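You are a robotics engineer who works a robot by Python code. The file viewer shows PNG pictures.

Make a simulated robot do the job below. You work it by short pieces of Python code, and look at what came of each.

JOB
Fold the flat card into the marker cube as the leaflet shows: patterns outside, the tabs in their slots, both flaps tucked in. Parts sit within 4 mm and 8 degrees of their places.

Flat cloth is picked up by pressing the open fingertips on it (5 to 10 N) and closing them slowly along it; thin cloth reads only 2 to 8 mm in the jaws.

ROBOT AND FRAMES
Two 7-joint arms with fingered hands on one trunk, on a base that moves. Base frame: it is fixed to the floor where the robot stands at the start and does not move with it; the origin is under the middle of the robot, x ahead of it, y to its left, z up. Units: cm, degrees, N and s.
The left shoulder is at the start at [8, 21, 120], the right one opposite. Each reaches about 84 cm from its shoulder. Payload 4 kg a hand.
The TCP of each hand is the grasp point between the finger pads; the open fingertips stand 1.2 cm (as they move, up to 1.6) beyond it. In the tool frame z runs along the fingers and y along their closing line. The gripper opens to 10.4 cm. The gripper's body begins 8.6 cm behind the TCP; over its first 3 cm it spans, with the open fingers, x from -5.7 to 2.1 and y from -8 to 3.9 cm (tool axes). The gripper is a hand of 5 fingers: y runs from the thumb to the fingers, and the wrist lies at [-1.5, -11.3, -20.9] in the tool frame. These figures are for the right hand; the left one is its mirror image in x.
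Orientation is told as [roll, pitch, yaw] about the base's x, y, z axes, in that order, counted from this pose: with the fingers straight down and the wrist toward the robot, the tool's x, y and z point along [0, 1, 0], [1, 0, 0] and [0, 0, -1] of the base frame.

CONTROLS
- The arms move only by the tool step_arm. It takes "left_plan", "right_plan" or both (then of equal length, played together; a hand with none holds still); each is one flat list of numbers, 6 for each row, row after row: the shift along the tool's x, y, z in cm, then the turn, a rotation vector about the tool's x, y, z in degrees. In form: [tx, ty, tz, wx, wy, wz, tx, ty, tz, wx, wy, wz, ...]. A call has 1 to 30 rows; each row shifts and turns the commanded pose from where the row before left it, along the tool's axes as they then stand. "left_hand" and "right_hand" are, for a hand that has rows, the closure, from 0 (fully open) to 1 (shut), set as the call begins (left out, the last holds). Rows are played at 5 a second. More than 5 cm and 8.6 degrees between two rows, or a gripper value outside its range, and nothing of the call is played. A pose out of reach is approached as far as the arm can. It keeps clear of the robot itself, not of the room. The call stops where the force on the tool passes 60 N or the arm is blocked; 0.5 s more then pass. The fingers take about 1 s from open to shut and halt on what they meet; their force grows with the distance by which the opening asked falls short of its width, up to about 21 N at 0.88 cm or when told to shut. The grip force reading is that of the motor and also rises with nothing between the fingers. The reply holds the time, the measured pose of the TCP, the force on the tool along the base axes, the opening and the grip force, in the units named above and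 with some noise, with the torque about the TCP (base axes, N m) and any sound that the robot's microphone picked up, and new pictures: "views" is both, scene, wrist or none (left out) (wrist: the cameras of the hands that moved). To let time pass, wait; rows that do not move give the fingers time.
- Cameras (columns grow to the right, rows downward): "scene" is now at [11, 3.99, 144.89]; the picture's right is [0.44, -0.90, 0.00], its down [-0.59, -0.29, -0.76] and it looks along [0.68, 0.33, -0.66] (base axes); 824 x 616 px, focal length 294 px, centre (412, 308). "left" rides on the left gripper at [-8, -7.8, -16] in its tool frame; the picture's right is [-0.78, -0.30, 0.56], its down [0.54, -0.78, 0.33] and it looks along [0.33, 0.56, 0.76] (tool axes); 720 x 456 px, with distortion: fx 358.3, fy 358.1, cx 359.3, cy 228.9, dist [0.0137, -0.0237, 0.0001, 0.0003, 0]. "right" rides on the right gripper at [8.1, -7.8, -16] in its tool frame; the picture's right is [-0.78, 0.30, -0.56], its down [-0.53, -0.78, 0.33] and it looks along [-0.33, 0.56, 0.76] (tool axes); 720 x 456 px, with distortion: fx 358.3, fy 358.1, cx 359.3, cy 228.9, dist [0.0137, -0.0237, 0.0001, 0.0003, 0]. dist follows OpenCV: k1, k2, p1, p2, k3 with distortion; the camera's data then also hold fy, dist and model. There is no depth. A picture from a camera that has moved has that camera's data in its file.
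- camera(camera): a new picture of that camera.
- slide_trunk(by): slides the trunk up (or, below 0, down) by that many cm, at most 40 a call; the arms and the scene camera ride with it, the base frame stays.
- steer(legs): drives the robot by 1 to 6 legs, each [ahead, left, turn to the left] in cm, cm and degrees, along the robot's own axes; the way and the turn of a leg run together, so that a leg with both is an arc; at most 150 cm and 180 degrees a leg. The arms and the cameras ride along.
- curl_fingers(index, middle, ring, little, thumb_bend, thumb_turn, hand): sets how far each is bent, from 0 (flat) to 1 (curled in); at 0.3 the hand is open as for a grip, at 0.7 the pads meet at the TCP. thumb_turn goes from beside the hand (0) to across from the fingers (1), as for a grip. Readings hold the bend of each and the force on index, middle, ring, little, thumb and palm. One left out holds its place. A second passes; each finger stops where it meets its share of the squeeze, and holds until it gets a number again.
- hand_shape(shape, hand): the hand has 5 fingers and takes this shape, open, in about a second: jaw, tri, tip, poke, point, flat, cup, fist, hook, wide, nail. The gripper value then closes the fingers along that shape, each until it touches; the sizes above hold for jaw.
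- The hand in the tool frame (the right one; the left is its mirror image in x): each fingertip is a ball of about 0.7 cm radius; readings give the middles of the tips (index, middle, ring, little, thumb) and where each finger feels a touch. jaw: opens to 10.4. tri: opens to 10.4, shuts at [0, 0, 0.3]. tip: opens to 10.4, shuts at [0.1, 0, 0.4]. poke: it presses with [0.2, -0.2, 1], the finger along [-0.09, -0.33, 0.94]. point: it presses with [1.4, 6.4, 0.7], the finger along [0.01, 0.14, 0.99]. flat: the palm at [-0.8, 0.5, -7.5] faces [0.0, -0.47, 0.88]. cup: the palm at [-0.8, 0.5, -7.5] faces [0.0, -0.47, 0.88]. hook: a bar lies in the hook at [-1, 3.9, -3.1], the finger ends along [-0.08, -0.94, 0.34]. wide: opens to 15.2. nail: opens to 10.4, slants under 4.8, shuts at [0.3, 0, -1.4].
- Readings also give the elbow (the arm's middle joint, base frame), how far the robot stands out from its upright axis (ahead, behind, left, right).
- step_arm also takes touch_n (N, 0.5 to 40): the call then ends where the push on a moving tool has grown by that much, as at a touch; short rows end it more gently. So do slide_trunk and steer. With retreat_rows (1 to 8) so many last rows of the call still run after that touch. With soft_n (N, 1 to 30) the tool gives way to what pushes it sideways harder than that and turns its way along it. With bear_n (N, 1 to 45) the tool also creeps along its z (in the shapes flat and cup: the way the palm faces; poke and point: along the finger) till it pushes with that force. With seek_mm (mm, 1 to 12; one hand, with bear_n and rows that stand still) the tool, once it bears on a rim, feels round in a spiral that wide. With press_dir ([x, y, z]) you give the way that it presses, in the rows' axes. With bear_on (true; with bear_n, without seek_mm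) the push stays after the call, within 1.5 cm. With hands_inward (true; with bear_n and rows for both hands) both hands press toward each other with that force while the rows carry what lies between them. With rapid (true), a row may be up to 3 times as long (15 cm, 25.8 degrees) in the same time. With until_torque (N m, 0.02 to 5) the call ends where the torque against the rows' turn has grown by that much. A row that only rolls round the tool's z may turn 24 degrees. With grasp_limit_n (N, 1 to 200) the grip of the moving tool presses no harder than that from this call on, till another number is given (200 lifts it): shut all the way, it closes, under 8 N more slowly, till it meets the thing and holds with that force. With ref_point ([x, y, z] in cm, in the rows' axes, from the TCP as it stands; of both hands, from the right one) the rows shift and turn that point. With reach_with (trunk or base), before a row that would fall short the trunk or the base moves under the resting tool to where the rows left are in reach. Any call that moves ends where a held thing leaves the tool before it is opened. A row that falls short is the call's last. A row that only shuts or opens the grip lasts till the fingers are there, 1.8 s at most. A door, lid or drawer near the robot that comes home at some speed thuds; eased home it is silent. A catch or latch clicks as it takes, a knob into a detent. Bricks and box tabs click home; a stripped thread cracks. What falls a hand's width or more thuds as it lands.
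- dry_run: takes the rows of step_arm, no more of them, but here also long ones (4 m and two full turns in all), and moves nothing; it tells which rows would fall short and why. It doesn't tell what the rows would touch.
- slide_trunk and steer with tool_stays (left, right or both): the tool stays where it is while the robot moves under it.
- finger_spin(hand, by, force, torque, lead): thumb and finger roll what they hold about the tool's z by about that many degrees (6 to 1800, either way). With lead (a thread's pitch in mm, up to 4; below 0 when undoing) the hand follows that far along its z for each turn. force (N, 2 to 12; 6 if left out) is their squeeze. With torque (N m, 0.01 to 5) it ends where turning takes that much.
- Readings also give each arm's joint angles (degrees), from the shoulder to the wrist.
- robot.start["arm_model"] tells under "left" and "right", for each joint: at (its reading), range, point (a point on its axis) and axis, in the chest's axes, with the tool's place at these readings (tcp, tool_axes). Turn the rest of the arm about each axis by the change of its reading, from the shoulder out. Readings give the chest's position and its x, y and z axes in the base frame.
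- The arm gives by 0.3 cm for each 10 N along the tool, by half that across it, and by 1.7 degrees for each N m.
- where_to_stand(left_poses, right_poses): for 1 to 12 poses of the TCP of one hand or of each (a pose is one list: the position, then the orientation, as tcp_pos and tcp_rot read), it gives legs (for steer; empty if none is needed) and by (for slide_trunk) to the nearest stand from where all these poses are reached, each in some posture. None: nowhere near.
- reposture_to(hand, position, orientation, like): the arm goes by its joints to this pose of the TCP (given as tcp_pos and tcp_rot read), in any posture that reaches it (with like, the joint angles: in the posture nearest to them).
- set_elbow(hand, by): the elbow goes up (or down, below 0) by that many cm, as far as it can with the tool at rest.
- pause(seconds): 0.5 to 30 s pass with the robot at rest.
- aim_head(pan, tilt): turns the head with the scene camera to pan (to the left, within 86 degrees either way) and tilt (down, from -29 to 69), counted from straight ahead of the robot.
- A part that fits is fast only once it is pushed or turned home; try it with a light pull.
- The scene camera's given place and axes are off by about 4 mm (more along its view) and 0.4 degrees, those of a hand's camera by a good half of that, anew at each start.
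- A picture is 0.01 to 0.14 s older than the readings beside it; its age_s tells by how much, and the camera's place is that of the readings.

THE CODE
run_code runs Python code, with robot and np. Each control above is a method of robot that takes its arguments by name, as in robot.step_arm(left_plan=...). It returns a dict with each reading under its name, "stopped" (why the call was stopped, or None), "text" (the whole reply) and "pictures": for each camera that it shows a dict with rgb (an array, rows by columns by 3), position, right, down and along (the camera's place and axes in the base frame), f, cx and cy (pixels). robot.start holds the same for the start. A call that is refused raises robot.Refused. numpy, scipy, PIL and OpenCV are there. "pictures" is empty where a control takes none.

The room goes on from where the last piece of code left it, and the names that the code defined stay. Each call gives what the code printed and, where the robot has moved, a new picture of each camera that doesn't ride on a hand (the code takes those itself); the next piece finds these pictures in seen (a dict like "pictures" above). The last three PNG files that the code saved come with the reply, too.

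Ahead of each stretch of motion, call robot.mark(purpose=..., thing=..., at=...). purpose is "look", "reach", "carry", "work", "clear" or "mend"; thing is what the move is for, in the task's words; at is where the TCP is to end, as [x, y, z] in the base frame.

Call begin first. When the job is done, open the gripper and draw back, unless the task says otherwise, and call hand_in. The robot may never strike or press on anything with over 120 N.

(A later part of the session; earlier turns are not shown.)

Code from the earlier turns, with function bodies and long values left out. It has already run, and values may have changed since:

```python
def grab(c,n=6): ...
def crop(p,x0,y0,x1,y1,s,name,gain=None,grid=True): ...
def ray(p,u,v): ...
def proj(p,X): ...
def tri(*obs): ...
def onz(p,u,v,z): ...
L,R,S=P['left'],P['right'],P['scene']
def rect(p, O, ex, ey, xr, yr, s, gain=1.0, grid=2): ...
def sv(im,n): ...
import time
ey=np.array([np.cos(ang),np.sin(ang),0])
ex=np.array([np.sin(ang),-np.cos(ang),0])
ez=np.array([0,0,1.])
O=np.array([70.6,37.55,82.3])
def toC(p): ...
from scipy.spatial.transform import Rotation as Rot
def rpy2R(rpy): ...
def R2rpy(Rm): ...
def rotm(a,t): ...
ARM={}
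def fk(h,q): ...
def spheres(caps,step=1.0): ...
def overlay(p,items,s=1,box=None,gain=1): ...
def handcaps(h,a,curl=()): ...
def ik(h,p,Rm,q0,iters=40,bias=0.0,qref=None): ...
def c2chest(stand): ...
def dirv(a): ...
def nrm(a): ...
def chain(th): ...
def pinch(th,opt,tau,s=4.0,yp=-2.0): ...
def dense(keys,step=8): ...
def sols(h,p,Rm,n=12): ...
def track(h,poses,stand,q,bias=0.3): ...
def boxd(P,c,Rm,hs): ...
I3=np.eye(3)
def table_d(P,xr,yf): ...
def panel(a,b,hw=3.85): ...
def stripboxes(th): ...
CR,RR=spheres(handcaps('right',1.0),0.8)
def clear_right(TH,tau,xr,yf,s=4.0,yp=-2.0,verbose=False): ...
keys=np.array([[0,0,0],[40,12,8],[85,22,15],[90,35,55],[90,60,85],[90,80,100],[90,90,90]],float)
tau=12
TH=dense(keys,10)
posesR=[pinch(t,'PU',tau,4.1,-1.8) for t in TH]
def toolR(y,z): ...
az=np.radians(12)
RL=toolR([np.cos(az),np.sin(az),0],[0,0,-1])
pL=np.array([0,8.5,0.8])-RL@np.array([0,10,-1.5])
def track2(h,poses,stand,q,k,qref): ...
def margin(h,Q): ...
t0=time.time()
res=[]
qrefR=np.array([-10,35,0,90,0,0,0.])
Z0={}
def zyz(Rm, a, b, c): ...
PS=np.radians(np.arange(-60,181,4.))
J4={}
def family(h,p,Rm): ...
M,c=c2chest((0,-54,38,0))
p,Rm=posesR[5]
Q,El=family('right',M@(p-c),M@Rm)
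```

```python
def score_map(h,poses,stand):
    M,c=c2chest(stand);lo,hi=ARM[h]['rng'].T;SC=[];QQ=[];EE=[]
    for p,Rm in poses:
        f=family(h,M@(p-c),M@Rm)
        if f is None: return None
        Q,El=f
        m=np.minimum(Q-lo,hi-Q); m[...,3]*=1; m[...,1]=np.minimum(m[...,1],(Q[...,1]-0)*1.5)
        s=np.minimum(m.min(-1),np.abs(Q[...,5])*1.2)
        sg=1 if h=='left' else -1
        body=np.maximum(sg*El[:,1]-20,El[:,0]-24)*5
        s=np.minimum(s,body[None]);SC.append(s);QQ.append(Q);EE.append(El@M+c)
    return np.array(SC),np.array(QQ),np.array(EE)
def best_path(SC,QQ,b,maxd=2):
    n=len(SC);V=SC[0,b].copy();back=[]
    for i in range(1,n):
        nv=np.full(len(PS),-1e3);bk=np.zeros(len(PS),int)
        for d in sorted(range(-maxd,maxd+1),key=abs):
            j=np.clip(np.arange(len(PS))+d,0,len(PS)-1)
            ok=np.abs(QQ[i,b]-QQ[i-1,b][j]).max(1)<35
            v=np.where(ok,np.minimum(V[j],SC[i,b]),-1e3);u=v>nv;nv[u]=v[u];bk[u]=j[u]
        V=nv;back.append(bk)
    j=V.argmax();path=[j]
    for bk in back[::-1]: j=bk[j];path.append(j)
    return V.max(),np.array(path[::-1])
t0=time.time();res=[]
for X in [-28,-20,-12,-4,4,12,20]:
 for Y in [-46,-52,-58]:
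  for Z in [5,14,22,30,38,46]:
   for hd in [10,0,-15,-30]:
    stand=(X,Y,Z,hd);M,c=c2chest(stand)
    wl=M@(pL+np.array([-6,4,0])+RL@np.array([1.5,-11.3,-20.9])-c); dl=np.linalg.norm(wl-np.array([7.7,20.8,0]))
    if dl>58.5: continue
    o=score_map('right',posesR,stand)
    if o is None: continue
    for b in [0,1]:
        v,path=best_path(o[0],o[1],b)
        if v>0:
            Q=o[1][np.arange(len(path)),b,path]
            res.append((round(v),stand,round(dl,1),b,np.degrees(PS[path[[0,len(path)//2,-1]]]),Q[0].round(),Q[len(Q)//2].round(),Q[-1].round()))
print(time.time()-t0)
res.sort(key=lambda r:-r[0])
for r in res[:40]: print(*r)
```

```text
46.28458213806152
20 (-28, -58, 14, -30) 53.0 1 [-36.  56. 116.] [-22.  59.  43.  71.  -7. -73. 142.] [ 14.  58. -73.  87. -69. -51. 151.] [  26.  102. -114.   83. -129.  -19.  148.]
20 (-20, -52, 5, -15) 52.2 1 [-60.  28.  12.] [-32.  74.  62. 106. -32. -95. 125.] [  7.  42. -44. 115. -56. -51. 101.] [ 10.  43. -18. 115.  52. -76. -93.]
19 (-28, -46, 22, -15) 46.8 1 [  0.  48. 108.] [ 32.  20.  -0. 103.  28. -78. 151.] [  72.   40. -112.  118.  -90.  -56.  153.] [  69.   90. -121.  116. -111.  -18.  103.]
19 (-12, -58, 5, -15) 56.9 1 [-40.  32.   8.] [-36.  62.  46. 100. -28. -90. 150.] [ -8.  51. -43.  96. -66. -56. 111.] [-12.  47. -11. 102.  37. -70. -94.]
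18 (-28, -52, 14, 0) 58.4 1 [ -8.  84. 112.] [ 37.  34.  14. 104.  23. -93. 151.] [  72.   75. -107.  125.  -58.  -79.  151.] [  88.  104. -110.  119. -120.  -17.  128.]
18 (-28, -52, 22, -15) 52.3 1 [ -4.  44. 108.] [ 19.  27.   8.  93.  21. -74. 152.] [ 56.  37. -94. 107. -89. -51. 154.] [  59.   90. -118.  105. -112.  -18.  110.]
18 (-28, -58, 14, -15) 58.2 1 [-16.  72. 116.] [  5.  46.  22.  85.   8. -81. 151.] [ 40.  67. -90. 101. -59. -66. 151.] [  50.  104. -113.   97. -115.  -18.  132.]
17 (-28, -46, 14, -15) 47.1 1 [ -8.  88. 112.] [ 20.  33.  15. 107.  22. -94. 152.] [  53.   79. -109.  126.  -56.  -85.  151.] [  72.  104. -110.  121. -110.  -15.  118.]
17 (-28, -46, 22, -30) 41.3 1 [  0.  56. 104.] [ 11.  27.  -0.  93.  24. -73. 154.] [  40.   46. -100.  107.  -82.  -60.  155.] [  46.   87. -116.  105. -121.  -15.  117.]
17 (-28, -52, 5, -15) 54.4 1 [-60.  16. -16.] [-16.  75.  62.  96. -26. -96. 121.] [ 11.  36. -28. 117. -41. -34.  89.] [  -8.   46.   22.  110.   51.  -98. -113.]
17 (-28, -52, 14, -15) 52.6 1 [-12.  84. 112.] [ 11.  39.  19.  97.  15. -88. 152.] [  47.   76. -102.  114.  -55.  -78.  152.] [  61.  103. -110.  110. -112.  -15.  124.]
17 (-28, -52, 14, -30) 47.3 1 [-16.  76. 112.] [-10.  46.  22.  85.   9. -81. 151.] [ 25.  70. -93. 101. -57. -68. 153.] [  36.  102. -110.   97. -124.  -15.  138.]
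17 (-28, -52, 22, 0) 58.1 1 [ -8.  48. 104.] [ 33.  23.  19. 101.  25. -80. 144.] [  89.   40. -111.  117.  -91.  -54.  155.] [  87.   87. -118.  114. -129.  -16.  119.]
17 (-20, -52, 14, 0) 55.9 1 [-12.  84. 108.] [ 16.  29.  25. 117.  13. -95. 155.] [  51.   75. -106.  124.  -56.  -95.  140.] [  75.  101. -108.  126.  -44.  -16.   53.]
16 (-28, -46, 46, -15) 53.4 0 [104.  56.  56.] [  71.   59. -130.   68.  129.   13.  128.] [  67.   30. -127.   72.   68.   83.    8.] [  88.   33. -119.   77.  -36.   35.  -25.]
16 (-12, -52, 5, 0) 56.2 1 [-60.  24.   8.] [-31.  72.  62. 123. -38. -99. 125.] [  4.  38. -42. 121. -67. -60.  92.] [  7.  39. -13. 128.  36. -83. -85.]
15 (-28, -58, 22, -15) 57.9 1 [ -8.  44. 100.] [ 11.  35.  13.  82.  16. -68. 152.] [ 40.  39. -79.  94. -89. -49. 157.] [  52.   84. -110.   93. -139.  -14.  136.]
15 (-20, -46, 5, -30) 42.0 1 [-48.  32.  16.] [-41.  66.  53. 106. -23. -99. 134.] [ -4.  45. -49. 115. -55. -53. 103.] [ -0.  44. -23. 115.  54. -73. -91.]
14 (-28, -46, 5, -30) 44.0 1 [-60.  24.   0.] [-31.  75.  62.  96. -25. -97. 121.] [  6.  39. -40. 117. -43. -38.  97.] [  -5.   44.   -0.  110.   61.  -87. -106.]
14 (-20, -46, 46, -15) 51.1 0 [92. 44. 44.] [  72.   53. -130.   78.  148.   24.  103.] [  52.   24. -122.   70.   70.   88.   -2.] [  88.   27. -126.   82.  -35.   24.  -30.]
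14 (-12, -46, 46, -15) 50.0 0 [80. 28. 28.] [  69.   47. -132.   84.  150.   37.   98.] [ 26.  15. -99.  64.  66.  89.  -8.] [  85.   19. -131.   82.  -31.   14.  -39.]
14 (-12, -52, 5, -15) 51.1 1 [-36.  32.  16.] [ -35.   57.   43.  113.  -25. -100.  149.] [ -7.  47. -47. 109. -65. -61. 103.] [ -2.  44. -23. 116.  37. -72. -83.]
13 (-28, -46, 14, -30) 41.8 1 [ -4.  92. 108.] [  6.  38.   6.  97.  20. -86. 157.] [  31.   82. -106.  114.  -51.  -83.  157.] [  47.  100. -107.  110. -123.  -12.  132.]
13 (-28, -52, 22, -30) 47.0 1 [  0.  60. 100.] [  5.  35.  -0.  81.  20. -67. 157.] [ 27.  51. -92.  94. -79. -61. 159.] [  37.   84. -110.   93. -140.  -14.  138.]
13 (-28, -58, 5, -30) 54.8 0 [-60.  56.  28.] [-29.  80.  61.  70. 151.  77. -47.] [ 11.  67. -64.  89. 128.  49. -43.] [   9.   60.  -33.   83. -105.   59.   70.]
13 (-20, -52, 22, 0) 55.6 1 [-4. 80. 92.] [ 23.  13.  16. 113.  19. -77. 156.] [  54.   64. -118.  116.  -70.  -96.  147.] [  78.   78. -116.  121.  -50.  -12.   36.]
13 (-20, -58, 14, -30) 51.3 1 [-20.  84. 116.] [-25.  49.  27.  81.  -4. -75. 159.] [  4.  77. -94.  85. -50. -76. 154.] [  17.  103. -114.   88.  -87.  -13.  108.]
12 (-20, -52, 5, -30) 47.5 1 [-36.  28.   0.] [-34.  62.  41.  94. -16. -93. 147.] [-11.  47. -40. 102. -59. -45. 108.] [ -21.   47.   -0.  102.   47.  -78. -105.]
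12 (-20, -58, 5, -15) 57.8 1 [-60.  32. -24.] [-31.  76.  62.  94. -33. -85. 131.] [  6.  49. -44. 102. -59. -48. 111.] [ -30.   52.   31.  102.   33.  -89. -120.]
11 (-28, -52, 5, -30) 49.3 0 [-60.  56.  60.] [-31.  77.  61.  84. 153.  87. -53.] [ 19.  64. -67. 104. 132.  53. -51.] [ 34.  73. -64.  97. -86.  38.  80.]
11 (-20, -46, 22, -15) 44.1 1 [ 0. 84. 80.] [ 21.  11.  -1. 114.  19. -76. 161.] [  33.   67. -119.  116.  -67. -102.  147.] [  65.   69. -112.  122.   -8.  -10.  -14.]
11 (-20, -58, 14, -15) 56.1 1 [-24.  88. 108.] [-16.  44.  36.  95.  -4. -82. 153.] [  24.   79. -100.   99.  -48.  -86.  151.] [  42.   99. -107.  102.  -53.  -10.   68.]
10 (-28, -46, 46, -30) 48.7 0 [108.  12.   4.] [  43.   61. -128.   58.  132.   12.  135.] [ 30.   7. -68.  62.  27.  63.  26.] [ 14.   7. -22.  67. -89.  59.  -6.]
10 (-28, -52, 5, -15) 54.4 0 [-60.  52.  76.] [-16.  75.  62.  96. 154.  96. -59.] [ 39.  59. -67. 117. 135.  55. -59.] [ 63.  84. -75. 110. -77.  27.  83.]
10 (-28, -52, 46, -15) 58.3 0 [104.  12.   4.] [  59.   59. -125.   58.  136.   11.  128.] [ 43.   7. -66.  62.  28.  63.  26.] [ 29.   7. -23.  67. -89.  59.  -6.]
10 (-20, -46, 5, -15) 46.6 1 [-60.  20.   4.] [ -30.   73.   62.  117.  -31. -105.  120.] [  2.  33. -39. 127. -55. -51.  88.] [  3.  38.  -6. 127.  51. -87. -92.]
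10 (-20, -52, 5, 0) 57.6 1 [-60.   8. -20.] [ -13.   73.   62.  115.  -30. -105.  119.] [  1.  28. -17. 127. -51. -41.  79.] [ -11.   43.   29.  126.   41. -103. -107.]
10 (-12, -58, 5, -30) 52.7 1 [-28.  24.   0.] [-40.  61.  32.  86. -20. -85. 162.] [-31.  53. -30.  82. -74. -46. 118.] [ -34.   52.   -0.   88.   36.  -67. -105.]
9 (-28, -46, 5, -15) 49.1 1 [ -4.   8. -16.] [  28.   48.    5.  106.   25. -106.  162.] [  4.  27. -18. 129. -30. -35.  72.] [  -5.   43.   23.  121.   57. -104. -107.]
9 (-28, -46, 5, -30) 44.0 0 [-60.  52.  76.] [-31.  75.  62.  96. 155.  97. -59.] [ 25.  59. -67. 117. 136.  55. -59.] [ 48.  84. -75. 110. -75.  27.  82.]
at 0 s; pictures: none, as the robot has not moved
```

```python
def scan(poses,Xs,Ys,Zs,Hs,n=25):
    res=[]
    for X in Xs:
     for Y in Ys:
      for Z in Zs:
       for hd in Hs:
        stand=(X,Y,Z,hd);M,c=c2chest(stand)
        wl=M@(pL+np.array([-6,4,0])+RL@np.array([1.5,-11.3,-20.9])-c); dl=np.linalg.norm(wl-np.array([7.7,20.8,0]))
        if dl>60: continue
        o=score_map('right',poses,stand)
        if o is None: continue
        for b in [0,1]:
            v,path=best_path(o[0],o[1],b)
            if v>0:
                Q=o[1][np.arange(len(path)),b,path]
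                res.append((round(v),stand,round(dl,1),b,np.degrees(PS[path[[0,len(path)//2,-1]]]),Q[0].round(),Q[len(Q)//2].round(),Q[-1].round()))
    res.sort(key=lambda r:-r[0])
    for r in res[:n]: print(*r)
    return res
posesD=[pinch(t,'PD',15,3.3,-1.8) for t in TH]
res=scan(posesD,[-20,-12,-4,4,12],[-46,-52,-58],[14,22,30,38,46],[10,0,-15,-30],35)
```

```text
20 (-12, -58, 22, -30) 50.5 0 [ 68.  72. 124.] [ 17.  46. -91.  51.  77.  69. -27.] [  11.   79.  -75.   90. -119.   36.   58.] [ -37.   93. -127.   63. -142.   93.   24.]
20 (-4, -58, 22, -30) 51.3 0 [ 64.  76. 120.] [  8.  43. -90.  54.  82.  73. -38.] [  -1.   82.  -78.   87. -133.   38.   76.] [ -50.   88. -123.   47. -142.   94.   17.]
19 (-20, -58, 14, -30) 51.3 0 [ 40.  76. 124.] [ 24.  40. -60.  60.  46.  44. -15.] [ 21.  91. -71.  86. -91.  39.  40.] [ -21.  105. -122.   80. -143.   92.   19.]
19 (-12, -58, 14, -30) 50.9 0 [ 40.  76. 124.] [ 19.  37. -66.  67.  58.  47. -32.] [  10.   90.  -71.   87. -108.   41.   58.] [ -34.  102. -122.   68. -139.   95.   17.]
19 (-4, -58, 14, -30) 51.6 0 [ 44.  88. 128.] [ 12.  38. -72.  70.  72.  55. -47.] [  -0.   98.  -80.   84. -117.   38.   76.] [ -50.  100. -127.   52. -132.   95.   14.]
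17 (-12, -58, 30, -30) 51.4 0 [ 80.  76. 124.] [ -0.  43. -92.  24.  83.  81. -13.] [  13.   74.  -87.   89. -129.   25.   64.] [ -41.   82. -130.   54. -146.   90.   29.]
16 (-20, -52, 22, -30) 45.1 0 [ 56.  76. 128.] [ 38.  38. -87.  59.  55.  60. -15.] [  32.   81.  -79.  103. -105.   33.   49.] [ -24.   99. -131.   89. -143.   98.   35.]
16 (-20, -58, 22, -15) 55.8 0 [ 52.  76. 128.] [ 53.  36. -83.  59.  51.  59. -14.] [  46.   81.  -79.  103. -106.   33.   49.] [  -9.   99. -131.   88. -143.   98.   35.]
16 (-20, -58, 22, -30) 51.0 0 [ 48.  80. 128.] [ 18.  40. -66.  43.  47.  60.  -9.] [ 23.  85. -81.  89. -95.  29.  39.] [ -25.   97. -131.   75. -145.   90.   28.]
16 (-4, -58, 30, -15) 55.8 1 [ 80. 108. 124.] [  24.   41. -109.   47.  -89.  -89.  148.] [  16.   97. -110.  100.    9.  -30.  -44.] [ -39.   81. -130.   52.   42.  -98. -149.]
15 (-12, -52, 30, -30) 45.5 0 [ 52.  76. 124.] [ 21.  31. -82.  45.  55.  74. -18.] [  21.   72.  -90.  103. -141.   29.   77.] [ -39.   85. -132.   69. -143.   99.   36.]
15 (-12, -58, 30, -15) 55.7 0 [ 48.  76. 124.] [ 35.  29. -78.  45.  51.  73. -18.] [  35.   72.  -90.  103. -142.   29.   77.] [ -25.   84. -132.   68. -143.   99.   36.]
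15 (-12, -58, 30, -15) 55.7 1 [ 88. 120. 120.] [  33.   44. -113.   45.  -90.  -87.  157.] [  27.  106. -118.  103.  -15.  -20.  -16.] [ -23.   83. -129.   68.   33. -100. -146.]
15 (-4, -52, 30, -30) 46.4 1 [ 80. 108. 120.] [   9.   41. -109.   48.  -89.  -89.  148.] [   2.   97. -110.  100.    8.  -30.  -44.] [ -52.   80. -127.   53.   38. -100. -150.]
14 (-20, -52, 14, -30) 45.4 0 [ 36.  80. 124.] [ 40.  32. -69.  75.  40.  40. -14.] [ 30.  93. -72. 100. -93.  38.  49.] [ -18.  108. -120.   93. -141.  101.   25.]
14 (-20, -58, 14, -15) 56.1 0 [ 32.  80. 124.] [ 53.  29. -64.  75.  35.  39. -12.] [ 45.  93. -72. 100. -94.  38.  50.] [  -4.  108. -121.   93. -141.  101.   25.]
14 (-12, -52, 22, -30) 44.5 0 [ 48.  76. 128.] [ 34.  32. -87.  66.  57.  60. -28.] [  19.   81.  -79.  104. -127.   38.   71.] [ -37.   97. -131.   78. -136.  101.   33.]
14 (-12, -52, 30, -30) 45.5 1 [ 88. 120. 120.] [  18.   44. -113.   45.  -91.  -86.  158.] [  13.  106. -118.  103.  -15.  -20.  -16.] [ -38.   83. -129.   69.   33. -101. -146.]
14 (-12, -58, 22, -15) 54.8 0 [ 48.  76. 128.] [ 49.  32. -87.  66.  58.  61. -28.] [  33.   81.  -79.  104. -127.   38.   72.] [ -23.   97. -131.   77. -136.  101.   33.]
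14 (-4, -52, 22, -30) 45.4 0 [ 40.  68. 128.] [ 24.  27. -84.  69.  60.  63. -39.] [   3.   75.  -74.  102. -141.   49.   79.] [ -51.   94. -130.   62. -132.  101.   28.]
14 (-4, -52, 22, -30) 45.4 1 [ 68.  96. 128.] [  22.   43. -105.   69.  -95.  -78.  136.] [  5.  96. -92. 102.  38. -35. -75.] [ -51.   94. -130.   62.   48. -101. -152.]
14 (-4, -58, 22, -15) 55.0 0 [ 40.  64. 128.] [ 38.  27. -84.  68.  60.  63. -39.] [  16.   72.  -71.  101. -142.   50.   76.] [ -36.   94. -130.   61. -132.  101.   28.]
14 (-4, -58, 22, -15) 55.0 1 [ 68.  96. 128.] [  36.   43. -105.   68.  -95.  -78.  136.] [ 20.  96. -92. 101.  38. -35. -75.] [ -36.   94. -130.   61.   48. -101. -152.]
13 (-20, -52, 30, -30) 46.1 0 [ 56.  76. 124.] [ 23.  35. -77.  36.  49.  73.  -5.] [  33.   73.  -90.  102. -113.   24.   47.] [ -25.   86. -134.   80. -151.   98.   39.]
13 (-20, -58, 30, -15) 56.7 0 [ 56.  76. 124.] [ 38.  35. -77.  36.  49.  73.  -6.] [  48.   73.  -90.  102. -114.   24.   48.] [ -11.   86. -134.   79. -151.   98.   38.]
13 (-12, -58, 14, -15) 55.1 0 [ 28.  84. 128.] [ 48.  24. -68.  81.  45.  40. -29.] [  33.   96.  -74.  101. -112.   40.   71.] [ -20.  108. -125.   82. -132.  102.   25.]
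13 (-4, -52, 14, -30) 45.8 0 [ 28.  88. 132.] [ 25.  23. -72.  84.  57.  46. -47.] [   5.   98.  -77.   99. -124.   44.   87.] [ -50.  106. -130.   67. -126.  102.   23.]
13 (-4, -52, 14, -30) 45.8 1 [ 60.  96. 132.] [ 28.  44. -99.  84. -94. -66. 126.] [  6. 104. -82.  99.  58. -39. -88.] [ -50.  106. -130.   67.   54. -102. -157.]
13 (-4, -52, 38, -15) 52.1 1 [ 80. 124. 120.] [  19.   30. -109.   32.  -91.  -98.  157.] [   8.   98. -131.  107.  -18.  -45.  -11.] [ -43.   71. -130.   50.   40. -102. -140.]
13 (-4, -58, 14, -15) 55.3 0 [ 24.  84. 136.] [ 36.  21. -67.  83.  53.  44. -45.] [  18.   96.  -75.   98. -125.   47.   85.] [ -37.  107. -134.   66. -122.  100.   24.]
13 (-4, -58, 14, -15) 55.3 1 [ 60.  96. 136.] [ 42.  44. -99.  83. -94. -67. 125.] [ 20. 104. -82.  98.  57. -39. -88.] [ -37.  107. -134.   66.   58. -100. -156.]
12 (-12, -52, 14, -30) 44.9 0 [ 28.  84. 128.] [ 33.  24. -68.  81.  45.  40. -29.] [  18.   96.  -74.  101. -111.   40.   71.] [ -34.  108. -125.   82. -133.  102.   25.]
12 (-4, -58, 22, -30) 51.3 1 [ 76. 108. 132.] [   7.   49. -100.   54.  -87.  -78.  142.] [  -1.  104. -102.   87.   43.  -22.  -73.] [ -53.   91. -134.   47.   49.  -91. -159.]
12 (-4, -58, 30, -30) 52.2 0 [ 88.  68. 112.] [  -8.   45. -103.   28.  100.   87.  -23.] [  -0.   68.  -80.   86. -145.   33.   74.] [ -54.   75. -117.   35. -152.   90.   19.]
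11 (-20, -46, 22, -30) 39.1 0 [ 52.  84. 132.] [ 58.  34. -98.  71.  47.  58. -14.] [  41.   87.  -84.  116. -109.   28.   60.] [ -27.  103. -135.  101. -136.  104.   45.]
at 0 s; pictures: none, as the robot has not moved
```

```python
pL_shift=np.array([0,0,0.])
def scan(poses,Xs,Ys,Zs,Hs,n=25):
    res=[]
    for X in Xs:
     for Y in Ys:
      for Z in Zs:
       for hd in Hs:
        stand=(X,Y,Z,hd);M,c=c2chest(stand)
        wl=M@(pL+pL_shift+RL@np.array([1.5,-11.3,-20.9])-c); dl=np.linalg.norm(wl-np.array([7.7,20.8,0]))
        if dl>58: continue
        o=score_map('right',poses,stand)
        if o is None: continue
        for b in [0,1]:
            v,path=best_path(o[0],o[1],b)
            if v>0:
                Q=o[1][np.arange(len(path)),b,path]
                res.append((round(v),stand,round(dl,1),b,np.degrees(PS[path[[0,len(path)//2,-1]]]),Q[0].round(),Q[len(Q)//2].round(),Q[-1].round()))
    res.sort(key=lambda r:-r[0])
    for r in res[:n]: print(*r)
    return res
for a0 in [50,80]:
  for tau in [10]:
    print('a0',a0,'tau',tau)
    ps=[pinch(t,'PU',tau,3.6,-1.8) for t in TH if t.sum()>=a0]
    res=scan(ps,[-20,-12,-4,4,12,20],[-48,-54,-60],[5,14,22,30,38,46],[0,-15,-30],22)
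```

```text
a0 50 tau 10
32 (-20, -54, 46, -15) 56.0 0 [40. 44. 36.] [ 57.  27. -98.  82. 123.  58.  36.] [ 29.  23. -88.  52.  48.  75.  -9.] [ 56.  22. -91.  68. -44.  28. -23.]
31 (-20, -48, 38, -30) 42.6 0 [28. 36. 32.] [ 42.  22. -86.  96. 130.  56.  14.] [ 31.  23. -94.  73.  46.  60. -15.] [ 48.  23. -92.  85. -75.  26.  10.]
31 (-20, -54, 38, -15) 52.8 0 [28. 36. 32.] [ 56.  22. -85.  96. 130.  56.  14.] [ 44.  23. -94.  73.  46.  60. -15.] [ 63.  23. -91.  85. -75.  26.  11.]
28 (-12, -54, 30, -15) 48.6 0 [24. 80. 88.] [ 26.  24. -65. 104. 132.  75.   2.] [  18.   56. -114.   85.  100.   85.  -44.] [  34.   67. -116.   98.  125.   25. -141.]
27 (-20, -48, 46, -30) 46.5 0 [40. 36. 32.] [ 43.  27. -98.  82. 123.  57.  36.] [ 14.  20. -81.  52.  40.  73.  -6.] [ 42.  20. -88.  68. -51.  30. -19.]
27 (-20, -54, 38, -30) 47.9 0 [36. 60. 24.] [ 22.  32. -72.  83. 135.  58.  19.] [ 10.  38. -94.  60.  69.  69. -17.] [ 17.  22. -57.  72. -79.  32.  11.]
27 (-20, -60, 30, -15) 56.2 0 [16. 24. 16.] [ 15.  26. -36.  92. 137.  56.  -7.] [ 20.  23. -57.  76.  39.  42. -13.] [  23.   22.  -40.   85. -104.   39.   35.]
27 (-20, -60, 38, -30) 53.3 0 [40. 72. 44.] [  7.  40. -63.  68. 137.  56.  23.] [ -5.  47. -91.  43.  79.  72. -10.] [  9.  39. -66.  57. -47.  25.  -6.]
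26 (-20, -48, 30, -30) 39.9 0 [16. 24. 20.] [ 20.  18. -54. 106. 138.  58.  -9.] [ 34.  18. -87.  89.  40.  42. -17.] [  40.   17.  -73.   98. -104.   38.   38.]
26 (-20, -54, 30, -15) 50.7 0 [16. 24. 24.] [ 34.  18. -54. 105. 138.  58.  -9.] [ 48.  18. -86.  88.  41.  42. -18.] [  57.   20.  -78.   97. -103.   34.   40.]
26 (-12, -60, 30, -15) 54.4 0 [28. 96. 96.] [ 14.  32. -55.  91. 136.  73.   6.] [   8.   65. -117.   72.  113.   88.  -34.] [  25.   72. -115.   85.  116.   23. -123.]
25 (-20, -48, 46, -15) 51.1 0 [40. 44. 44.] [  80.   28. -121.   93.  119.   59.   37.] [  54.   22. -115.   63.   48.   77.  -13.] [  80.   26. -120.   79.  -31.   25.  -34.]
25 (-12, -54, 38, -15) 50.8 0 [32. 76. 80.] [ 39.  25. -86.  95. 128.  73.  20.] [  15.   45. -114.   69.   92.   87.  -34.] [  35.   54. -118.   85.   96.   23. -124.]
25 (-4, -60, 5, -15) 54.9 1 [ 4. 32. 16.] [-33.  61.  -4.  89. -55. -87. 147.] [-15.  52. -42.  87. -72. -41.  92.] [-17.  52. -20.  94.  28. -59. -85.]
24 (-20, -54, 30, -30) 45.5 0 [24. 28. 20.] [ 10.  30. -50.  93. 140.  60.  -2.] [  9.  25. -64.  76.  44.  44. -16.] [  14.   24.  -48.   85. -102.   37.   36.]
24 (-12, -54, 5, -15) 49.9 1 [ 0. 40. 28.] [-27.  56.  -0. 107. -47. -89. 132.] [  8.  49. -58. 108. -58. -45.  86.] [ 10.  50. -37. 112.  41. -62. -78.]
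24 (-12, -54, 22, 0) 53.2 0 [ 24.  80. 104.] [ 42.  27. -62. 122. 138.  87. -13.] [  42.   63. -116.  108.  105.   86.  -58.] [  52.   87. -121.  118.  140.   36. -142.]
24 (-12, -54, 22, -15) 47.6 0 [ 24.  88. 108.] [ 13.  32. -49. 110. 139.  84. -11.] [  18.   69. -113.   97.  113.   86.  -51.] [  29.   90. -119.  107.  140.   33. -134.]
23 (-20, -48, 30, -15) 45.2 0 [20. 44. 40.] [ 73.  17. -93. 117. 138.  61.  -6.] [  65.   32. -119.   99.   62.   56.  -33.] [  82.   32. -110.  108.  -98.   22.   44.]
23 (-20, -54, 22, 0) 55.5 1 [  8.  84. 104.] [ 34.  16. -30. 123. -32. -67. 148.] [  60.   66. -120.  111.  -81.  -78.  134.] [  70.   87. -120.  117.  -67.  -21.   59.]
23 (-12, -48, 30, -15) 42.8 0 [24. 64. 88.] [ 49.  21. -91. 116. 129.  79.   3.] [  30.   45. -117.   95.   87.   81.  -51.] [  40.   66. -124.  109.  125.   32. -147.]
23 (-12, -48, 38, -15) 45.3 0 [28. 52. 68.] [  64.   22. -112.  105.  123.   75.   20.] [  34.   32. -115.   79.   72.   79.  -39.] [  50.   46. -124.   96.   96.   20. -137.]
a0 80 tau 10
35 (-20, -60, 30, -15) 56.2 0 [32. 36. 20.] [ 22.  33. -62.  90. 120.  66.  -5.] [ 32.  29. -74.  76.  35.  39. -19.] [  28.   24.  -48.   85. -102.   37.   36.]
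32 (-20, -48, 30, -30) 39.9 0 [36. 36. 28.] [ 25.  31. -83. 103. 121.  72.  -5.] [ 40.  26. -95.  89.  36.  39. -23.] [  44.   23.  -82.   98. -101.   32.   41.]
32 (-20, -54, 46, -15) 56.0 0 [40. 44. 36.] [ 44.  26. -97.  78. 106.  72.  26.] [ 35.  23. -89.  52.  33.  69. -16.] [ 56.  22. -91.  68. -44.  28. -23.]
31 (-20, -48, 38, -30) 42.6 0 [40. 40. 32.] [ 31.  30. -95.  93. 114.  73.  11.] [ 36.  25. -98.  73.  33.  54. -20.] [ 48.  23. -92.  85. -75.  26.  10.]
31 (-20, -54, 30, -15) 50.7 0 [36. 40. 28.] [ 40.  31. -82. 103. 121.  73.  -5.] [ 53.  29. -97.  89.  42.  41. -27.] [  58.   23.  -82.   97. -101.   31.   41.]
31 (-20, -54, 30, -30) 45.5 0 [52. 32. 24.] [ 15.  46. -82.  90. 132.  77.   4.] [ 16.  27. -69.  76.  29.  38. -15.] [ 18.  26. -55.  85. -99.  34.  37.]
31 (-20, -54, 38, -15) 52.8 0 [40. 44. 32.] [ 45.  30. -95.  92. 114.  73.  11.] [  49.   27. -100.   73.   39.   55.  -22.] [ 63.  23. -91.  85. -75.  26.  11.]
31 (-20, -60, 38, -30) 53.3 0 [64. 96. 96.] [  3.  51. -86.  65. 133.  74.  24.] [  -4.   55. -112.   43.   88.   74.  -20.] [   9.   63. -113.   57.   53.   26.  -64.]
31 (-4, -60, 5, -15) 54.9 1 [20. 60. 24.] [-29.  62. -22.  84. -60. -84. 139.] [  3.  67. -70.  90. -55. -46.  87.] [-11.  54. -30.  94.  30. -56. -79.]
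29 (-20, -60, 30, -30) 51.1 0 [52. 68. 40.] [  4.  50. -73.  76. 132.  71.   7.] [  7.  51. -90.  61.  68.  54. -26.] [ 11.  41. -62.  70. -79.  25.  29.]
29 (-12, -54, 5, -15) 49.9 1 [16. 48. 28.] [-21.  55. -19. 105. -55. -84. 125.] [ 18.  54. -66. 110. -48. -37.  72.] [ 10.  50. -37. 112.  41. -62. -78.]
28 (-12, -54, 22, -30) 42.8 0 [ 44. 104. 108.] [ -6.  49. -64.  93. 132.  86. -12.] [  -0.   79. -119.   86.  116.   77.  -51.] [  10.   89. -116.   94.  134.   25. -125.]
28 (-12, -54, 30, -15) 48.6 0 [32. 84. 88.] [ 18.  30. -73.  99. 115.  83.  -7.] [  23.   58. -118.   86.   95.   75.  -55.] [  34.   67. -116.   98.  125.   25. -141.]
28 (-12, -60, 22, -15) 53.5 0 [ 44. 104. 108.] [  8.  49. -64.  92. 132.  87. -12.] [  14.   79. -119.   85.  117.   77.  -51.] [  24.   89. -116.   94.  134.   25. -125.]
28 (-12, -60, 30, -30) 49.7 0 [ 52.  96. 108.] [ -9.  51. -71.  72. 132.  81.   7.] [  -8.   65. -112.   59.  102.   71.  -37.] [   0.   78. -119.   71.  104.   24.  -98.]
28 (-12, -60, 38, -30) 51.9 0 [ 60. 100.  96.] [-11.  50. -80.  61. 133.  81.  21.] [ -17.   57. -114.   40.  100.   77.  -27.] [  -1.   63. -113.   58.   79.   24.  -86.]
27 (-20, -48, 22, -30) 38.8 0 [ 36.  84. 108.] [ 15.  38. -68. 110. 131.  77. -20.] [  27.   66. -113.  101.   94.   61.  -51.] [  29.   90. -119.  106.  113.   22. -112.]
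27 (-20, -48, 46, -30) 46.5 0 [48. 36. 32.] [  28.   31. -102.   78.  111.   76.   27.] [ 20.  20. -81.  52.  25.  67. -12.] [ 42.  20. -88.  68. -51.  30. -19.]
27 (-20, -54, 22, -15) 49.7 0 [ 24.  76. 108.] [ 21.  29. -54. 110. 126.  69. -26.] [  44.   60. -109.  100.   90.   55.  -52.] [  44.   90. -119.  106.  114.   22. -113.]
27 (-20, -54, 38, -30) 47.9 0 [64. 44. 24.] [ 15.  48. -96.  80. 132.  81.  21.] [ 14.  30. -79.  60.  37.  55. -17.] [ 17.  22. -57.  72. -79.  32.  11.]
27 (-4, -60, 30, -30) 49.5 0 [ 52. 104. 100.] [-24.  54. -67.  63. 132.  87.   8.] [ -24.   68. -116.   52.  116.   76.  -41.] [ -10.   74. -113.   67.  123.   23. -119.]
26 (-20, -48, 46, -15) 51.1 0 [40. 48. 44.] [  65.   27. -121.   88.  104.   77.   26.] [  59.   24. -117.   63.   37.   71.  -22.] [  80.   26. -120.   79.  -31.   25.  -34.]
at 0 s; pictures: none, as the robot has not moved
```

```python
def rows_from(p0,Rm0,poses):
    rows=[]
    for p,Rm in poses:
        rows.append(np.r_[Rm0.T@(p-p0),np.degrees(Rot.from_matrix(Rm0.T@Rm).as_rotvec())]); p0,Rm0=p,Rm
    return np.array(rows)
def cur(h,r): return np.array(r[h+'_tcp_pos']),rpy2R(r[h+'_tcp_rot'])
last=robot.start
def emu(poses,stand,r):
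    M,c=c2chest(stand);A=np.array(r['chest axes']).T;cp=np.array(r['chest position'])
    return [(cp+A@M@(p-c),A@M@Rm) for p,Rm in poses]
keys=np.array([[0,0,0],[45,10,5],[86,20,8],[75,60,15],[66,85,35],[68,90,80],[80,90,92],[90,90,90]],float)
TH=dense(keys,14);print(len(TH))
for stand in [(-19,-54,37.7,-17.7),(-19,-54,30,-17.7),(-12,-54,37.7,-17.7)]:
  for a0 in [0,45,80]:
    ps=emu([pinch(t,'PU',8,3.8,-1.9) for t in TH if t.sum()>=a0],stand,last)
    mid=emu([pinch(np.array([50,20,30]),'PU',8,3.8,-1.9)],stand,last)
    rows=rows_from(*cur('right',last),mid+ps)
    try:
        d=robot.dry_run(right_plan=rows.ravel().tolist()); print(stand,a0,len(rows),d['text'])
    except robot.Refused as e: print('ref',e)
```

```text
23
(-19, -54, 37.7, -17.7) 0 24 every row is in reach
right fingertips at the last pose, as now bent (base frame): [[52.6, 7.1, 85.7], [52.9, 7.3, 87.4], [52.8, 7.3, 89.1], [51.2, 6.6, 90.9], [56.2, -4.0, 86.3]]
(-19, -54, 37.7, -17.7) 45 20 every row is in reach
right fingertips at the last pose, as now bent (base frame): [[52.6, 7.1, 85.7], [52.9, 7.3, 87.3], [52.8, 7.3, 89.1], [51.2, 6.6, 90.8], [56.2, -4.0, 86.3]]
(-19, -54, 37.7, -17.7) 80 17 every row is in reach
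right fingertips at the last pose, as now bent (base frame): [[52.6, 7.1, 85.7], [52.9, 7.3, 87.3], [52.8, 7.3, 89.1], [51.2, 6.6, 90.8], [56.2, -4.0, 86.3]]
(-19, -54, 30, -17.7) 0 24 every row is in reach
right fingertips at the last pose, as now bent (base frame): [[52.6, 7.1, 93.4], [52.9, 7.3, 95.1], [52.8, 7.3, 96.8], [51.3, 6.6, 98.6], [56.2, -4.0, 94.0]]
(-19, -54, 30, -17.7) 45 20 every row is in reach
right fingertips at the last pose, as now bent (base frame): [[52.6, 7.1, 93.4], [52.9, 7.3, 95.0], [52.8, 7.3, 96.8], [51.3, 6.6, 98.5], [56.2, -4.0, 94.0]]
(-19, -54, 30, -17.7) 80 17 every row is in reach
right fingertips at the last pose, as now bent (base frame): [[52.6, 7.1, 93.4], [52.9, 7.3, 95.0], [52.8, 7.3, 96.8], [51.3, 6.6, 98.5], [56.2, -4.0, 94.0]]
(-12, -54, 37.7, -17.7) 0 24 every row is in reach
right fingertips at the last pose, as now bent (base frame): [[50.5, 13.8, 85.7], [50.8, 14.0, 87.4], [50.6, 13.9, 89.1], [49.1, 13.2, 90.9], [54.0, 2.6, 86.3]]
(-12, -54, 37.7, -17.7) 45 20 every row is in reach
right fingertips at the last pose, as now bent (base frame): [[50.5, 13.8, 85.7], [50.8, 14.0, 87.3], [50.6, 13.9, 89.1], [49.1, 13.2, 90.8], [54.0, 2.6, 86.3]]
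(-12, -54, 37.7, -17.7) 80 17 every row is in reach
right fingertips at the last pose, as now bent (base frame): [[50.5, 13.8, 85.7], [50.8, 14.0, 87.3], [50.6, 13.9, 89.1], [49.1, 13.2, 90.8], [54.0, 2.6, 86.3]]
at 0 s; pictures: scene
```

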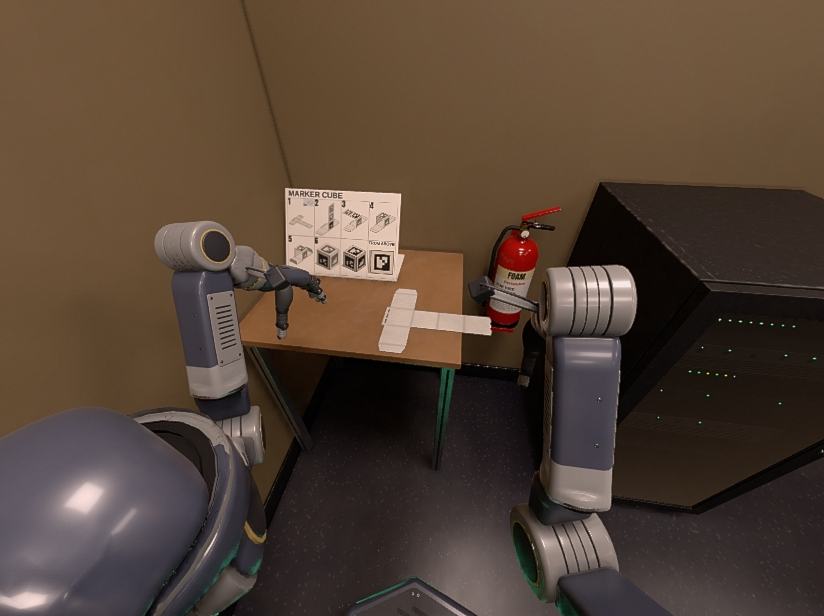

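```python
from scipy.spatial.distance import cdist
TH=dense(keys,8)
CL,RLr=spheres(handcaps('left',0.0),0.8)
def lefthold(az,lean,side,idx):
    a=np.radians(az);Rm=toolR([np.cos(a),np.sin(a),0],[0,0,-1])
    Rm=Rm@rotm([1,0,0],np.radians(lean))@rotm([0,1,0],np.radians(side))
    return np.array(idx)-Rm@np.array([-0.58,5.85,0.28]),Rm
for az in [0,10,20]:
  for lean in [5]:
    p,Rm=lefthold(az,lean,0,[0.5,7.2,0.85]);WL=CL@Rm.T+p
    dh=[];ds=[]
    for th in TH:
        pr,Rr=pinch(th,'PU',8,3.8,-1.9);W=CR@Rr.T+pr
        dh.append((cdist(W,WL)-RR[:,None]-RLr[None]).min());ds.append(min((boxd(WL,*b)-RLr).min() for b in stripboxes(th)))
    tips=np.array(last['left_fingertips'])@Rm.T+p
    print(az,lean,'hand',np.min(dh).round(1),'strip',np.min(ds).round(1),'wrist',p+Rm@np.array([1.5,-11.3,-20.9]),'cam',p+Rm@np.array([-8,-7.8,-16]),'\n',tips.round(1).tolist())
for tau in [0,4,8,12]:
  for s in [3.4,4.0]:
    print(tau,s,clear_right(TH,tau,10.2,-11.8,s,-1.9).min(0))
clear_right(TH,4,10.2,-11.8,3.8,-1.9,verbose=True)
TH2=dense(np.vstack([[-20,0,0],keys,[90,90,110]]),14)
for stand in [(-19,-54,37.7,-17.7),(-19,-51,37.7,-17.7),(-19,-51,37.7,-25)]:
    ps=emu([pinch(t,'PU',5,3.8,-1.9) for t in TH2],stand,last)
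    mid=emu([pinch(np.array([50,20,30]),'PU',8,3.8,-1.9)],stand,last)
    rows=rows_from(*cur('right',last),mid+ps)
    d=robot.dry_run(right_plan=rows.ravel().tolist()); print(stand,len(rows),d['text'][:300])
print(d.keys())
```

```text
0 5 hand 6.1 strip 1.6 wrist [-14.74   9.28  23.44] cam [-11.68  -0.22  18.26] 
 [[0.4, 7.2, 0.9], [0.5, 9.0, 0.8], [0.6, 10.6, 1.1], [0.6, 12.1, 3.0], [-11.2, 7.8, 1.9]]
10 5 hand 5.1 strip 0.7 wrist [-14.87   6.6   23.44] cam [-10.21  -2.22  18.26] 
 [[0.4, 7.2, 0.9], [0.2, 8.9, 0.8], [0.0, 10.6, 1.1], [-0.3, 12.0, 3.0], [-11.1, 5.8, 1.9]]
20 5 hand 3.4 strip -0.8 wrist [-14.53   3.94  23.44] cam [-8.41 -3.94 18.26] 
 [[0.4, 7.2, 0.9], [-0.1, 8.9, 0.8], [-0.5, 10.5, 1.1], [-1.1, 11.8, 3.0], [-10.7, 3.8, 1.9]]
0 3.4 [2.5  0.91 4.12 0.1 ]
0 4.0 [1.9 0.7 4.1 0.1]
4 3.4 [3.09 1.08 4.13 0.1 ]
4 4.0 [2.49 0.96 4.11 0.1 ]
8 3.4 [3.16 1.08 4.13 0.1 ]
8 4.0 [2.73 1.03 4.11 0.1 ]
12 3.4 [3.06 0.98 4.12 0.1 ]
12 4.0 [2.78 0.94 4.1  0.1 ]
[0. 0. 0.] [ 7.03 13.29  6.6   0.1 ] [-4.   1.5 -9. ] [-4.   1.5 -9. ] [-4.2  1.  -1.2]
[5.62 1.25 0.62] [ 7.15 13.34  6.63  0.11] [-4.   1.5 -9. ] [-4.8  1.2 -8.6] [-4.2  1.  -1.2]
[11.25  2.5   1.25] [ 7.3  13.34  6.66  0.11] [-4.   1.5 -9. ] [-3.9   0.85 -9.37] [-4.2  1.  -1.2]
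[16.88  3.75  1.88] [ 7.56 13.34  6.68  0.11] [-4.   1.5 -9. ] [-3.9   0.85 -9.37] [-4.2  1.  -1.2]
[22.5  5.   2.5] [ 7.93 13.33  6.71  0.12] [-4.   1.5 -9. ] [-3.8   0.2  -9.74] [-4.2  1.  -1.2]
[28.12  6.25  3.12] [ 8.39 13.32  6.74  0.12] [-4.   1.5 -9. ] [-3.8   0.2  -9.74] [-4.2  1.  -1.2]
[33.75  7.5   3.75] [ 8.92 13.29  6.76  0.13] [-4.   1.5 -9. ] [ -3.7   -0.45 -10.11] [-4.2  1.  -1.2]
[39.38  8.75  4.38] [ 9.51 13.26  6.79  0.13] [-4.   1.5 -9. ] [ -3.7   -0.45 -10.11] [-4.2  1.  -1.2]
[45. 10.  5.] [10.14 13.22  6.81  0.14] [-4.   1.5 -9. ] [ -3.6   -1.1  -10.48] [-4.2  1.  -1.2]
[50.86 11.43  5.43] [10.84 13.17  6.83  0.14] [-4.   1.5 -9. ] [ -3.6   -1.1  -10.48] [-4.2  1.  -1.2]
[56.71 12.86  5.86] [11.55 13.12  6.85  0.14] [-4.   1.5 -9. ] [ -3.5   -1.75 -10.85] [-4.2  1.  -1.2]
[62.57 14.29  6.29] [12.27 13.02  6.87  0.15] [-4.   1.5 -9. ] [ -1.5 -11.3 -20.9] [-4.2  1.  -1.2]
[68.43 15.71  6.71] [12.96 12.11  6.89  0.15] [-4.   1.5 -9. ] [ -1.5 -11.3 -20.9] [-4.2  1.  -1.2]
[74.29 17.14  7.14] [12.91 11.08  6.9   0.15] [ -1.5 -11.3 -20.9] [ -1.5 -11.3 -20.9] [-4.2  1.  -1.2]
[80.14 18.57  7.57] [11.78 10.08  6.91  0.15] [ -1.5 -11.3 -20.9] [ -1.5 -11.3 -20.9] [-4.2  1.  -1.2]
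[86. 20.  8.] [10.57  9.12  6.91  0.16] [ -1.5 -11.3 -20.9] [ -1.5 -11.3 -20.9] [-4.2  1.  -1.2]
[83.8 28.   9.4] [9.43 7.86 6.92 0.16] [ -1.5 -11.3 -20.9] [ -1.5 -11.3 -20.9] [-4.2  1.  -1.2]
[81.6 36.  10.8] [8.37 6.62 6.93 0.17] [ -1.5 -11.3 -20.9] [ -1.5 -11.3 -20.9] [-4.2  1.  -1.2]
[79.4 44.  12.2] [7.43 5.43 6.94 0.18] [ -1.5 -11.3 -20.9] [ -1.5 -11.3 -20.9] [-4.2  1.  -1.2]
[77.2 52.  13.6] [6.64 4.34 6.95 0.18] [ -1.5 -11.3 -20.9] [ -1.5 -11.3 -20.9] [-4.2  1.  -1.2]
[75. 60. 15.] [6.02 3.42 6.96 0.19] [ -1.5 -11.3 -20.9] [ -1.5 -11.3 -20.9] [-4.2  1.  -1.2]
[73.2 65.  19. ] [5.48 2.82 7.03 0.2 ] [ -1.5   -6.9  -15.12] [ -1.5 -11.3 -20.9] [-4.2  1.  -1.2]
[71.4 70.  23. ] [4.8  2.52 7.1  0.21] [ -1.5   -6.9  -15.12] [ -1.5 -11.3 -20.9] [-4.2  1.  -1.2]
[69.6 75.  27. ] [4.19 2.1  7.17 0.21] [ -1.5  -6.5 -14.6] [ -1.5   -7.7  -16.16] [-4.2  1.  -1.2]
[67.8 80.  31. ] [3.65 1.56 7.24 0.21] [ -1.5  -6.5 -14.6] [ -1.5   -7.7  -16.16] [-4.2  1.  -1.2]
[66. 85. 35.] [3.2  1.08 7.31 0.21] [ -1.5  -6.5 -14.6] [ -1.5   -7.3  -15.64] [-4.2  1.  -1.2]
[66.29 85.71 41.43] [3.11 1.   7.43 0.21] [ -1.5  -6.5 -14.6] [ -1.5   -7.3  -15.64] [-4.2  1.  -1.2]
[66.57 86.43 47.86] [3.09 1.02 7.46 0.22] [ -1.5  -6.5 -14.6] [ -1.5   -7.3  -15.64] [-4.2  1.  -1.2]
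[66.86 87.14 54.29] [3.16 1.13 6.95 0.23] [ -1.5  -6.5 -14.6] [ -1.5   -7.3  -15.64] [-4.2  1.  -1.2]
[67.14 87.86 60.71] [3.3  1.34 6.43 0.24] [ -1.5  -6.5 -14.6] [ -1.5   -6.9  -15.12] [-4.2  1.  -1.2]
[67.43 88.57 67.14] [3.52 1.63 5.89 0.25] [ -1.5  -6.5 -14.6] [ -1.5   -6.9  -15.12] [-4.2  1.  -1.2]
[67.71 89.29 73.57] [3.82 2.03 5.36 0.26] [ -1.5  -6.5 -14.6] [ -1.5   -6.9  -15.12] [-4.2  1.  -1.2]
[68. 90. 80.] [4.19 2.52 4.87 0.28] [ -1.5  -6.5 -14.6] [ -1.5  -6.5 -14.6] [-4.2  1.  -1.2]
[72. 90. 84.] [4.29 2.88 4.6  0.29] [ 0.13 -2.77 -5.36] [ -1.5  -6.5 -14.6] [-4.2  1.  -1.2]
[76. 90. 88.] [4.11 3.27 4.35 0.3 ] [ 0.13 -2.77 -5.36] [ -1.5  -6.5 -14.6] [-4.2  1.  -1.2]
[80. 90. 92.] [3.95 3.34 4.11 0.31] [ 0.13 -2.77 -5.36] [  8.5  -8.4 -16.9] [-4.2  1.  -1.2]
[85. 90. 91.] [3.51 3.12 4.17 0.3 ] [ 0.5  1.5 -9. ] [ 0.13 -2.77 -5.36] [-4.2  1.  -1.2]
[90. 90. 90.] [2.69 2.52 4.23 0.3 ] [ 1.3  2.2 -8.4] [ 0.42  0.85 -9.37] [-4.2  1.  -1.2]
(-19, -54, 37.7, -17.7) 28 every row is in reach
right fingertips at the last pose, as now bent (base frame): [[53.2, 5.4, 84.0], [53.2, 6.1, 85.6], [52.8, 6.6, 87.2], [51.0, 6.4, 88.8], [56.4, -4.9, 88.6]]
(-19, -51, 37.7, -17.7) 28 every row is in reach
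right fingertips at the last pose, as now bent (base frame): [[50.3, 4.4, 84.0], [50.4, 5.1, 85.6], [50.0, 5.6, 87.2], [48.2, 5.5, 88.8], [53.6, -5.9, 88.6]]
(-19, -51, 37.7, -25) 28 every row is in reach
right fingertips at the last pose, as now bent (base frame): [[49.4, 10.8, 84.0], [49.3, 11.5, 85.6], [48.8, 11.9, 87.2], [47.1, 11.5, 88.8], [53.9, 1.0, 88.6]]
dict_keys(['stopped', 'text', 'every row is in reach', 'right fingertips at the last pose, as now bent (base frame)', 'pictures'])
at 0 s; pictures: scene
```

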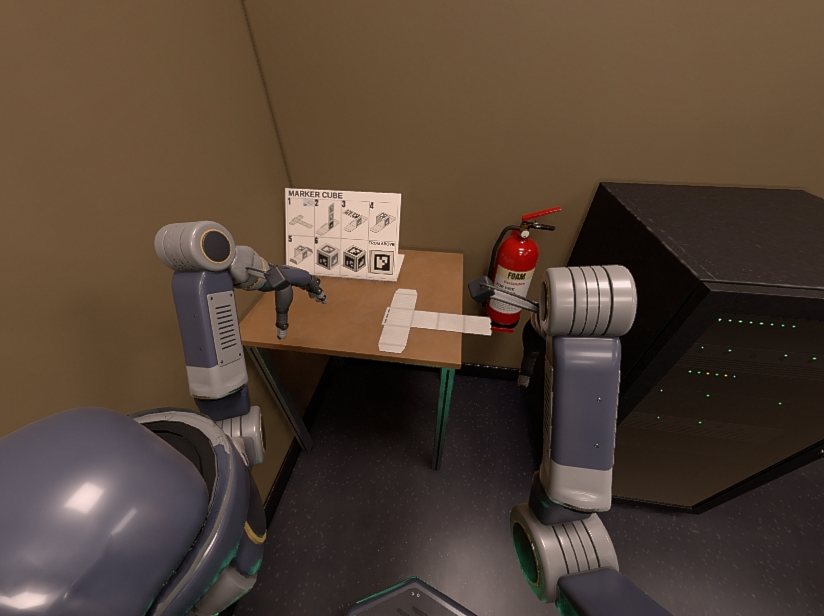

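```python
from scipy.spatial.transform import RotationSpline, Slerp
from scipy.interpolate import CubicSpline, PchipInterpolator
A_card=np.array([ex,ey,ez]).T
class Fr:
    def __init__(s,O,A): s.O=np.array(O,float);s.A=np.array(A,float)
    def w(s,p,Rm=None): return s.O+s.A@np.array(p) if Rm is None else (s.O+s.A@np.array(p),s.A@Rm)
    def l(s,p,Rm=None): return (np.array(p)-s.O)@s.A if Rm is None else ((np.array(p)-s.O)@s.A,s.A.T@Rm)
F0=Fr(O,A_card)
CMD={h:cur(h,last) for h in ['left','right']}
def curve(poses,n=300):
    P_=np.array([p for p,_ in poses]);Rs=Rot.from_matrix(np.array([r for _,r in poses]))
    d=[max(np.linalg.norm(P_[i+1]-P_[i])/4.5,np.degrees((Rs[i].inv()*Rs[i+1]).magnitude())/8,1e-3) for i in range(len(poses)-1)]
    t=np.r_[0,np.cumsum(d)];t/=t[-1];u=np.linspace(0,1,n)
    if len(poses)==2: return P_[0]+u[:,None]*(P_[1]-P_[0]),Slerp(t,Rs)(u)
    return PchipInterpolator(t,P_)(u),RotationSpline(t,Rs)(u)
def sample(poses,v=4.0,w=7.5,n=None,ease=True):
    Pp,Rs=curve(poses)
    d=np.maximum(np.linalg.norm(np.diff(Pp,axis=0),axis=1)/v,np.degrees((Rs[:-1].inv()*Rs[1:]).magnitude())/w)+1e-9
    s=np.r_[0,np.cumsum(d)]
    if n is None: n=int(np.ceil(s[-1]+(1.2 if ease else 0)))
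    wts=np.ones(n)
    if ease and n>=3: wts[0]=0.55;wts[-1]=0.45
    u=np.cumsum(wts)/wts.sum()*s[-1]; k=np.interp(u,s,np.arange(len(s)))
    sl=Slerp(np.arange(len(s)),Rs)
    return [(np.array([np.interp(kk,np.arange(len(s)),Pp[:,j]) for j in range(3)]),sl(min(kk,len(s)-1)).as_matrix()) for kk in k]
def show(r,hs=('left','right'),F=None):
    F=F or FC
    print('t',r['t'],'stopped',r['stopped'],[ (k,r[k]) for k in r if 'sound' in k or 'heard' in k])
    for h in hs:
        p,Rm=cur(h,r)
        print(' ',h,'tcp',F.l(p).round(2),'err',((p-CMD[h][0])@F.A).round(2),np.degrees(Rot.from_matrix(Rm@CMD[h][1].T).as_rotvec()@F.A).round(1),'F',(np.array(r[h+'_force'])@F.A).round(1),'T',(np.array(r[h+'_ft_torque'])@F.A).round(2),'gap',r[h+'_finger_gap'],'ff',r[h+'_finger forces'],'\n     q',r[h+'_joint angles'],'elbow',F.l(r[h+'_elbow']).round())
LOG=[]
def play(left=None,right=None,dry=False,**kw):
    global last
    pl={h:ps for h,ps in (('left',left),('right',right)) if ps}
    n=max(len(p) for p in pl.values())
    for h in pl: pl[h]=list(pl[h])+[pl[h][-1]]*(n-len(pl[h]))
    if dry:
        k=int(np.ceil(n/30));idx=list(range(n-1,-1,-k))[::-1]
        d=robot.dry_run(**{h+'_plan':rows_from(*CMD[h],[pl[h][i] for i in idx]).ravel().tolist() for h in pl});print('dry',n,d['text'][:400]);return d
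    for i in range(0,n,30):
        a={h+'_plan':rows_from(*CMD[h],pl[h][i:i+30]).ravel().tolist() for h in pl}
        r=robot.step_arm(**a,**kw);last=r;LOG.append(r)
        for h in pl: CMD[h]=pl[h][i:i+30][-1]
        if r['stopped']:
            for h in pl: CMD[h]=cur(h,r)
            break
    return r
def both(lw,rw,**k):
    a=sample([CMD['left']]+lw,**k);b=sample([CMD['right']]+rw,**k);n=max(len(a),len(b))
    return sample([CMD['left']]+lw,n=n,**k),sample([CMD['right']]+rw,n=n,**k)
FC=F0
stand0=np.array([-10,-56.]); now=F0.l(last['chest position'])[:2]; dS=np.r_[stand0-now,0]; print(dS)
p,Rm=lefthold(2,5,0,[-1,7.3,0.85]); lw=[F0.w(p+np.array([0,-5,9])-dS,Rm)]
pg,Rg=pinch(np.zeros(3),'PU',5,3.8,-1.9); pg=np.array([33,-19,0.])
pm,Rmid=pinch(np.array([80,20,0.]),'PU',5,3.8,-1.9)
Rmid=rotm([1,0,0],np.radians(-35))@Rmid
p0=F0.l(CMD['right'][0])
rw=[F0.w((p0+pg-dS)/2+np.array([0,3,0]),Rmid),F0.w(pg-dS,Rg)]
a,b=both(lw,rw)
print(len(a)); play(a,b,dry=True)
for (p,Rm),(q,Rq) in list(zip(a,b))[::3]: print(F0.l(p).round(),F0.l(q).round(),F0.l(q+Rq@np.array([-1.5,-11.3,-20.9])).round())
```

```text
[-24.24  22.37   0.  ]
27
dry 27 every row is in reach
left fingertips at the last pose, as now bent (base frame): [[58.4, 9.2, 92.4], [60.0, 9.7, 92.2], [61.6, 10.1, 92.6], [63.0, 10.8, 94.6], [55.0, 20.4, 93.5]]
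right fingertips at the last pose, as now bent (base frame): [[48.8, -30.2, 76.5], [48.6, -28.5, 76.4], [47.8, -26.9, 76.4], [45.6, -25.9, 76.6], [48.6, -29.6, 88.2]]
[-14. -25.  22.] [ 29. -31.  23.] [ 27. -43.  43.]
[-10. -25.  20.] [ 33. -32.  20.] [ 30. -48.  37.]
[ -7. -24.  19.] [ 37. -32.  17.] [ 31. -51.  29.]
[ -3. -23.  18.] [ 40. -33.  14.] [ 32. -53.  23.]
[  1. -23.  16.] [ 44. -34.  11.] [ 33. -53.  18.]
[  4. -22.  15.] [ 48. -35.   8.] [ 36. -54.  17.]
[  8. -21.  14.] [ 51. -37.   6.] [ 41. -56.  16.]
[ 12. -21.  13.] [ 53. -38.   3.] [ 46. -58.  15.]
[ 16. -20.  11.] [ 56. -40.   1.] [ 52. -61.  13.]
at 0 s; pictures: scene
```

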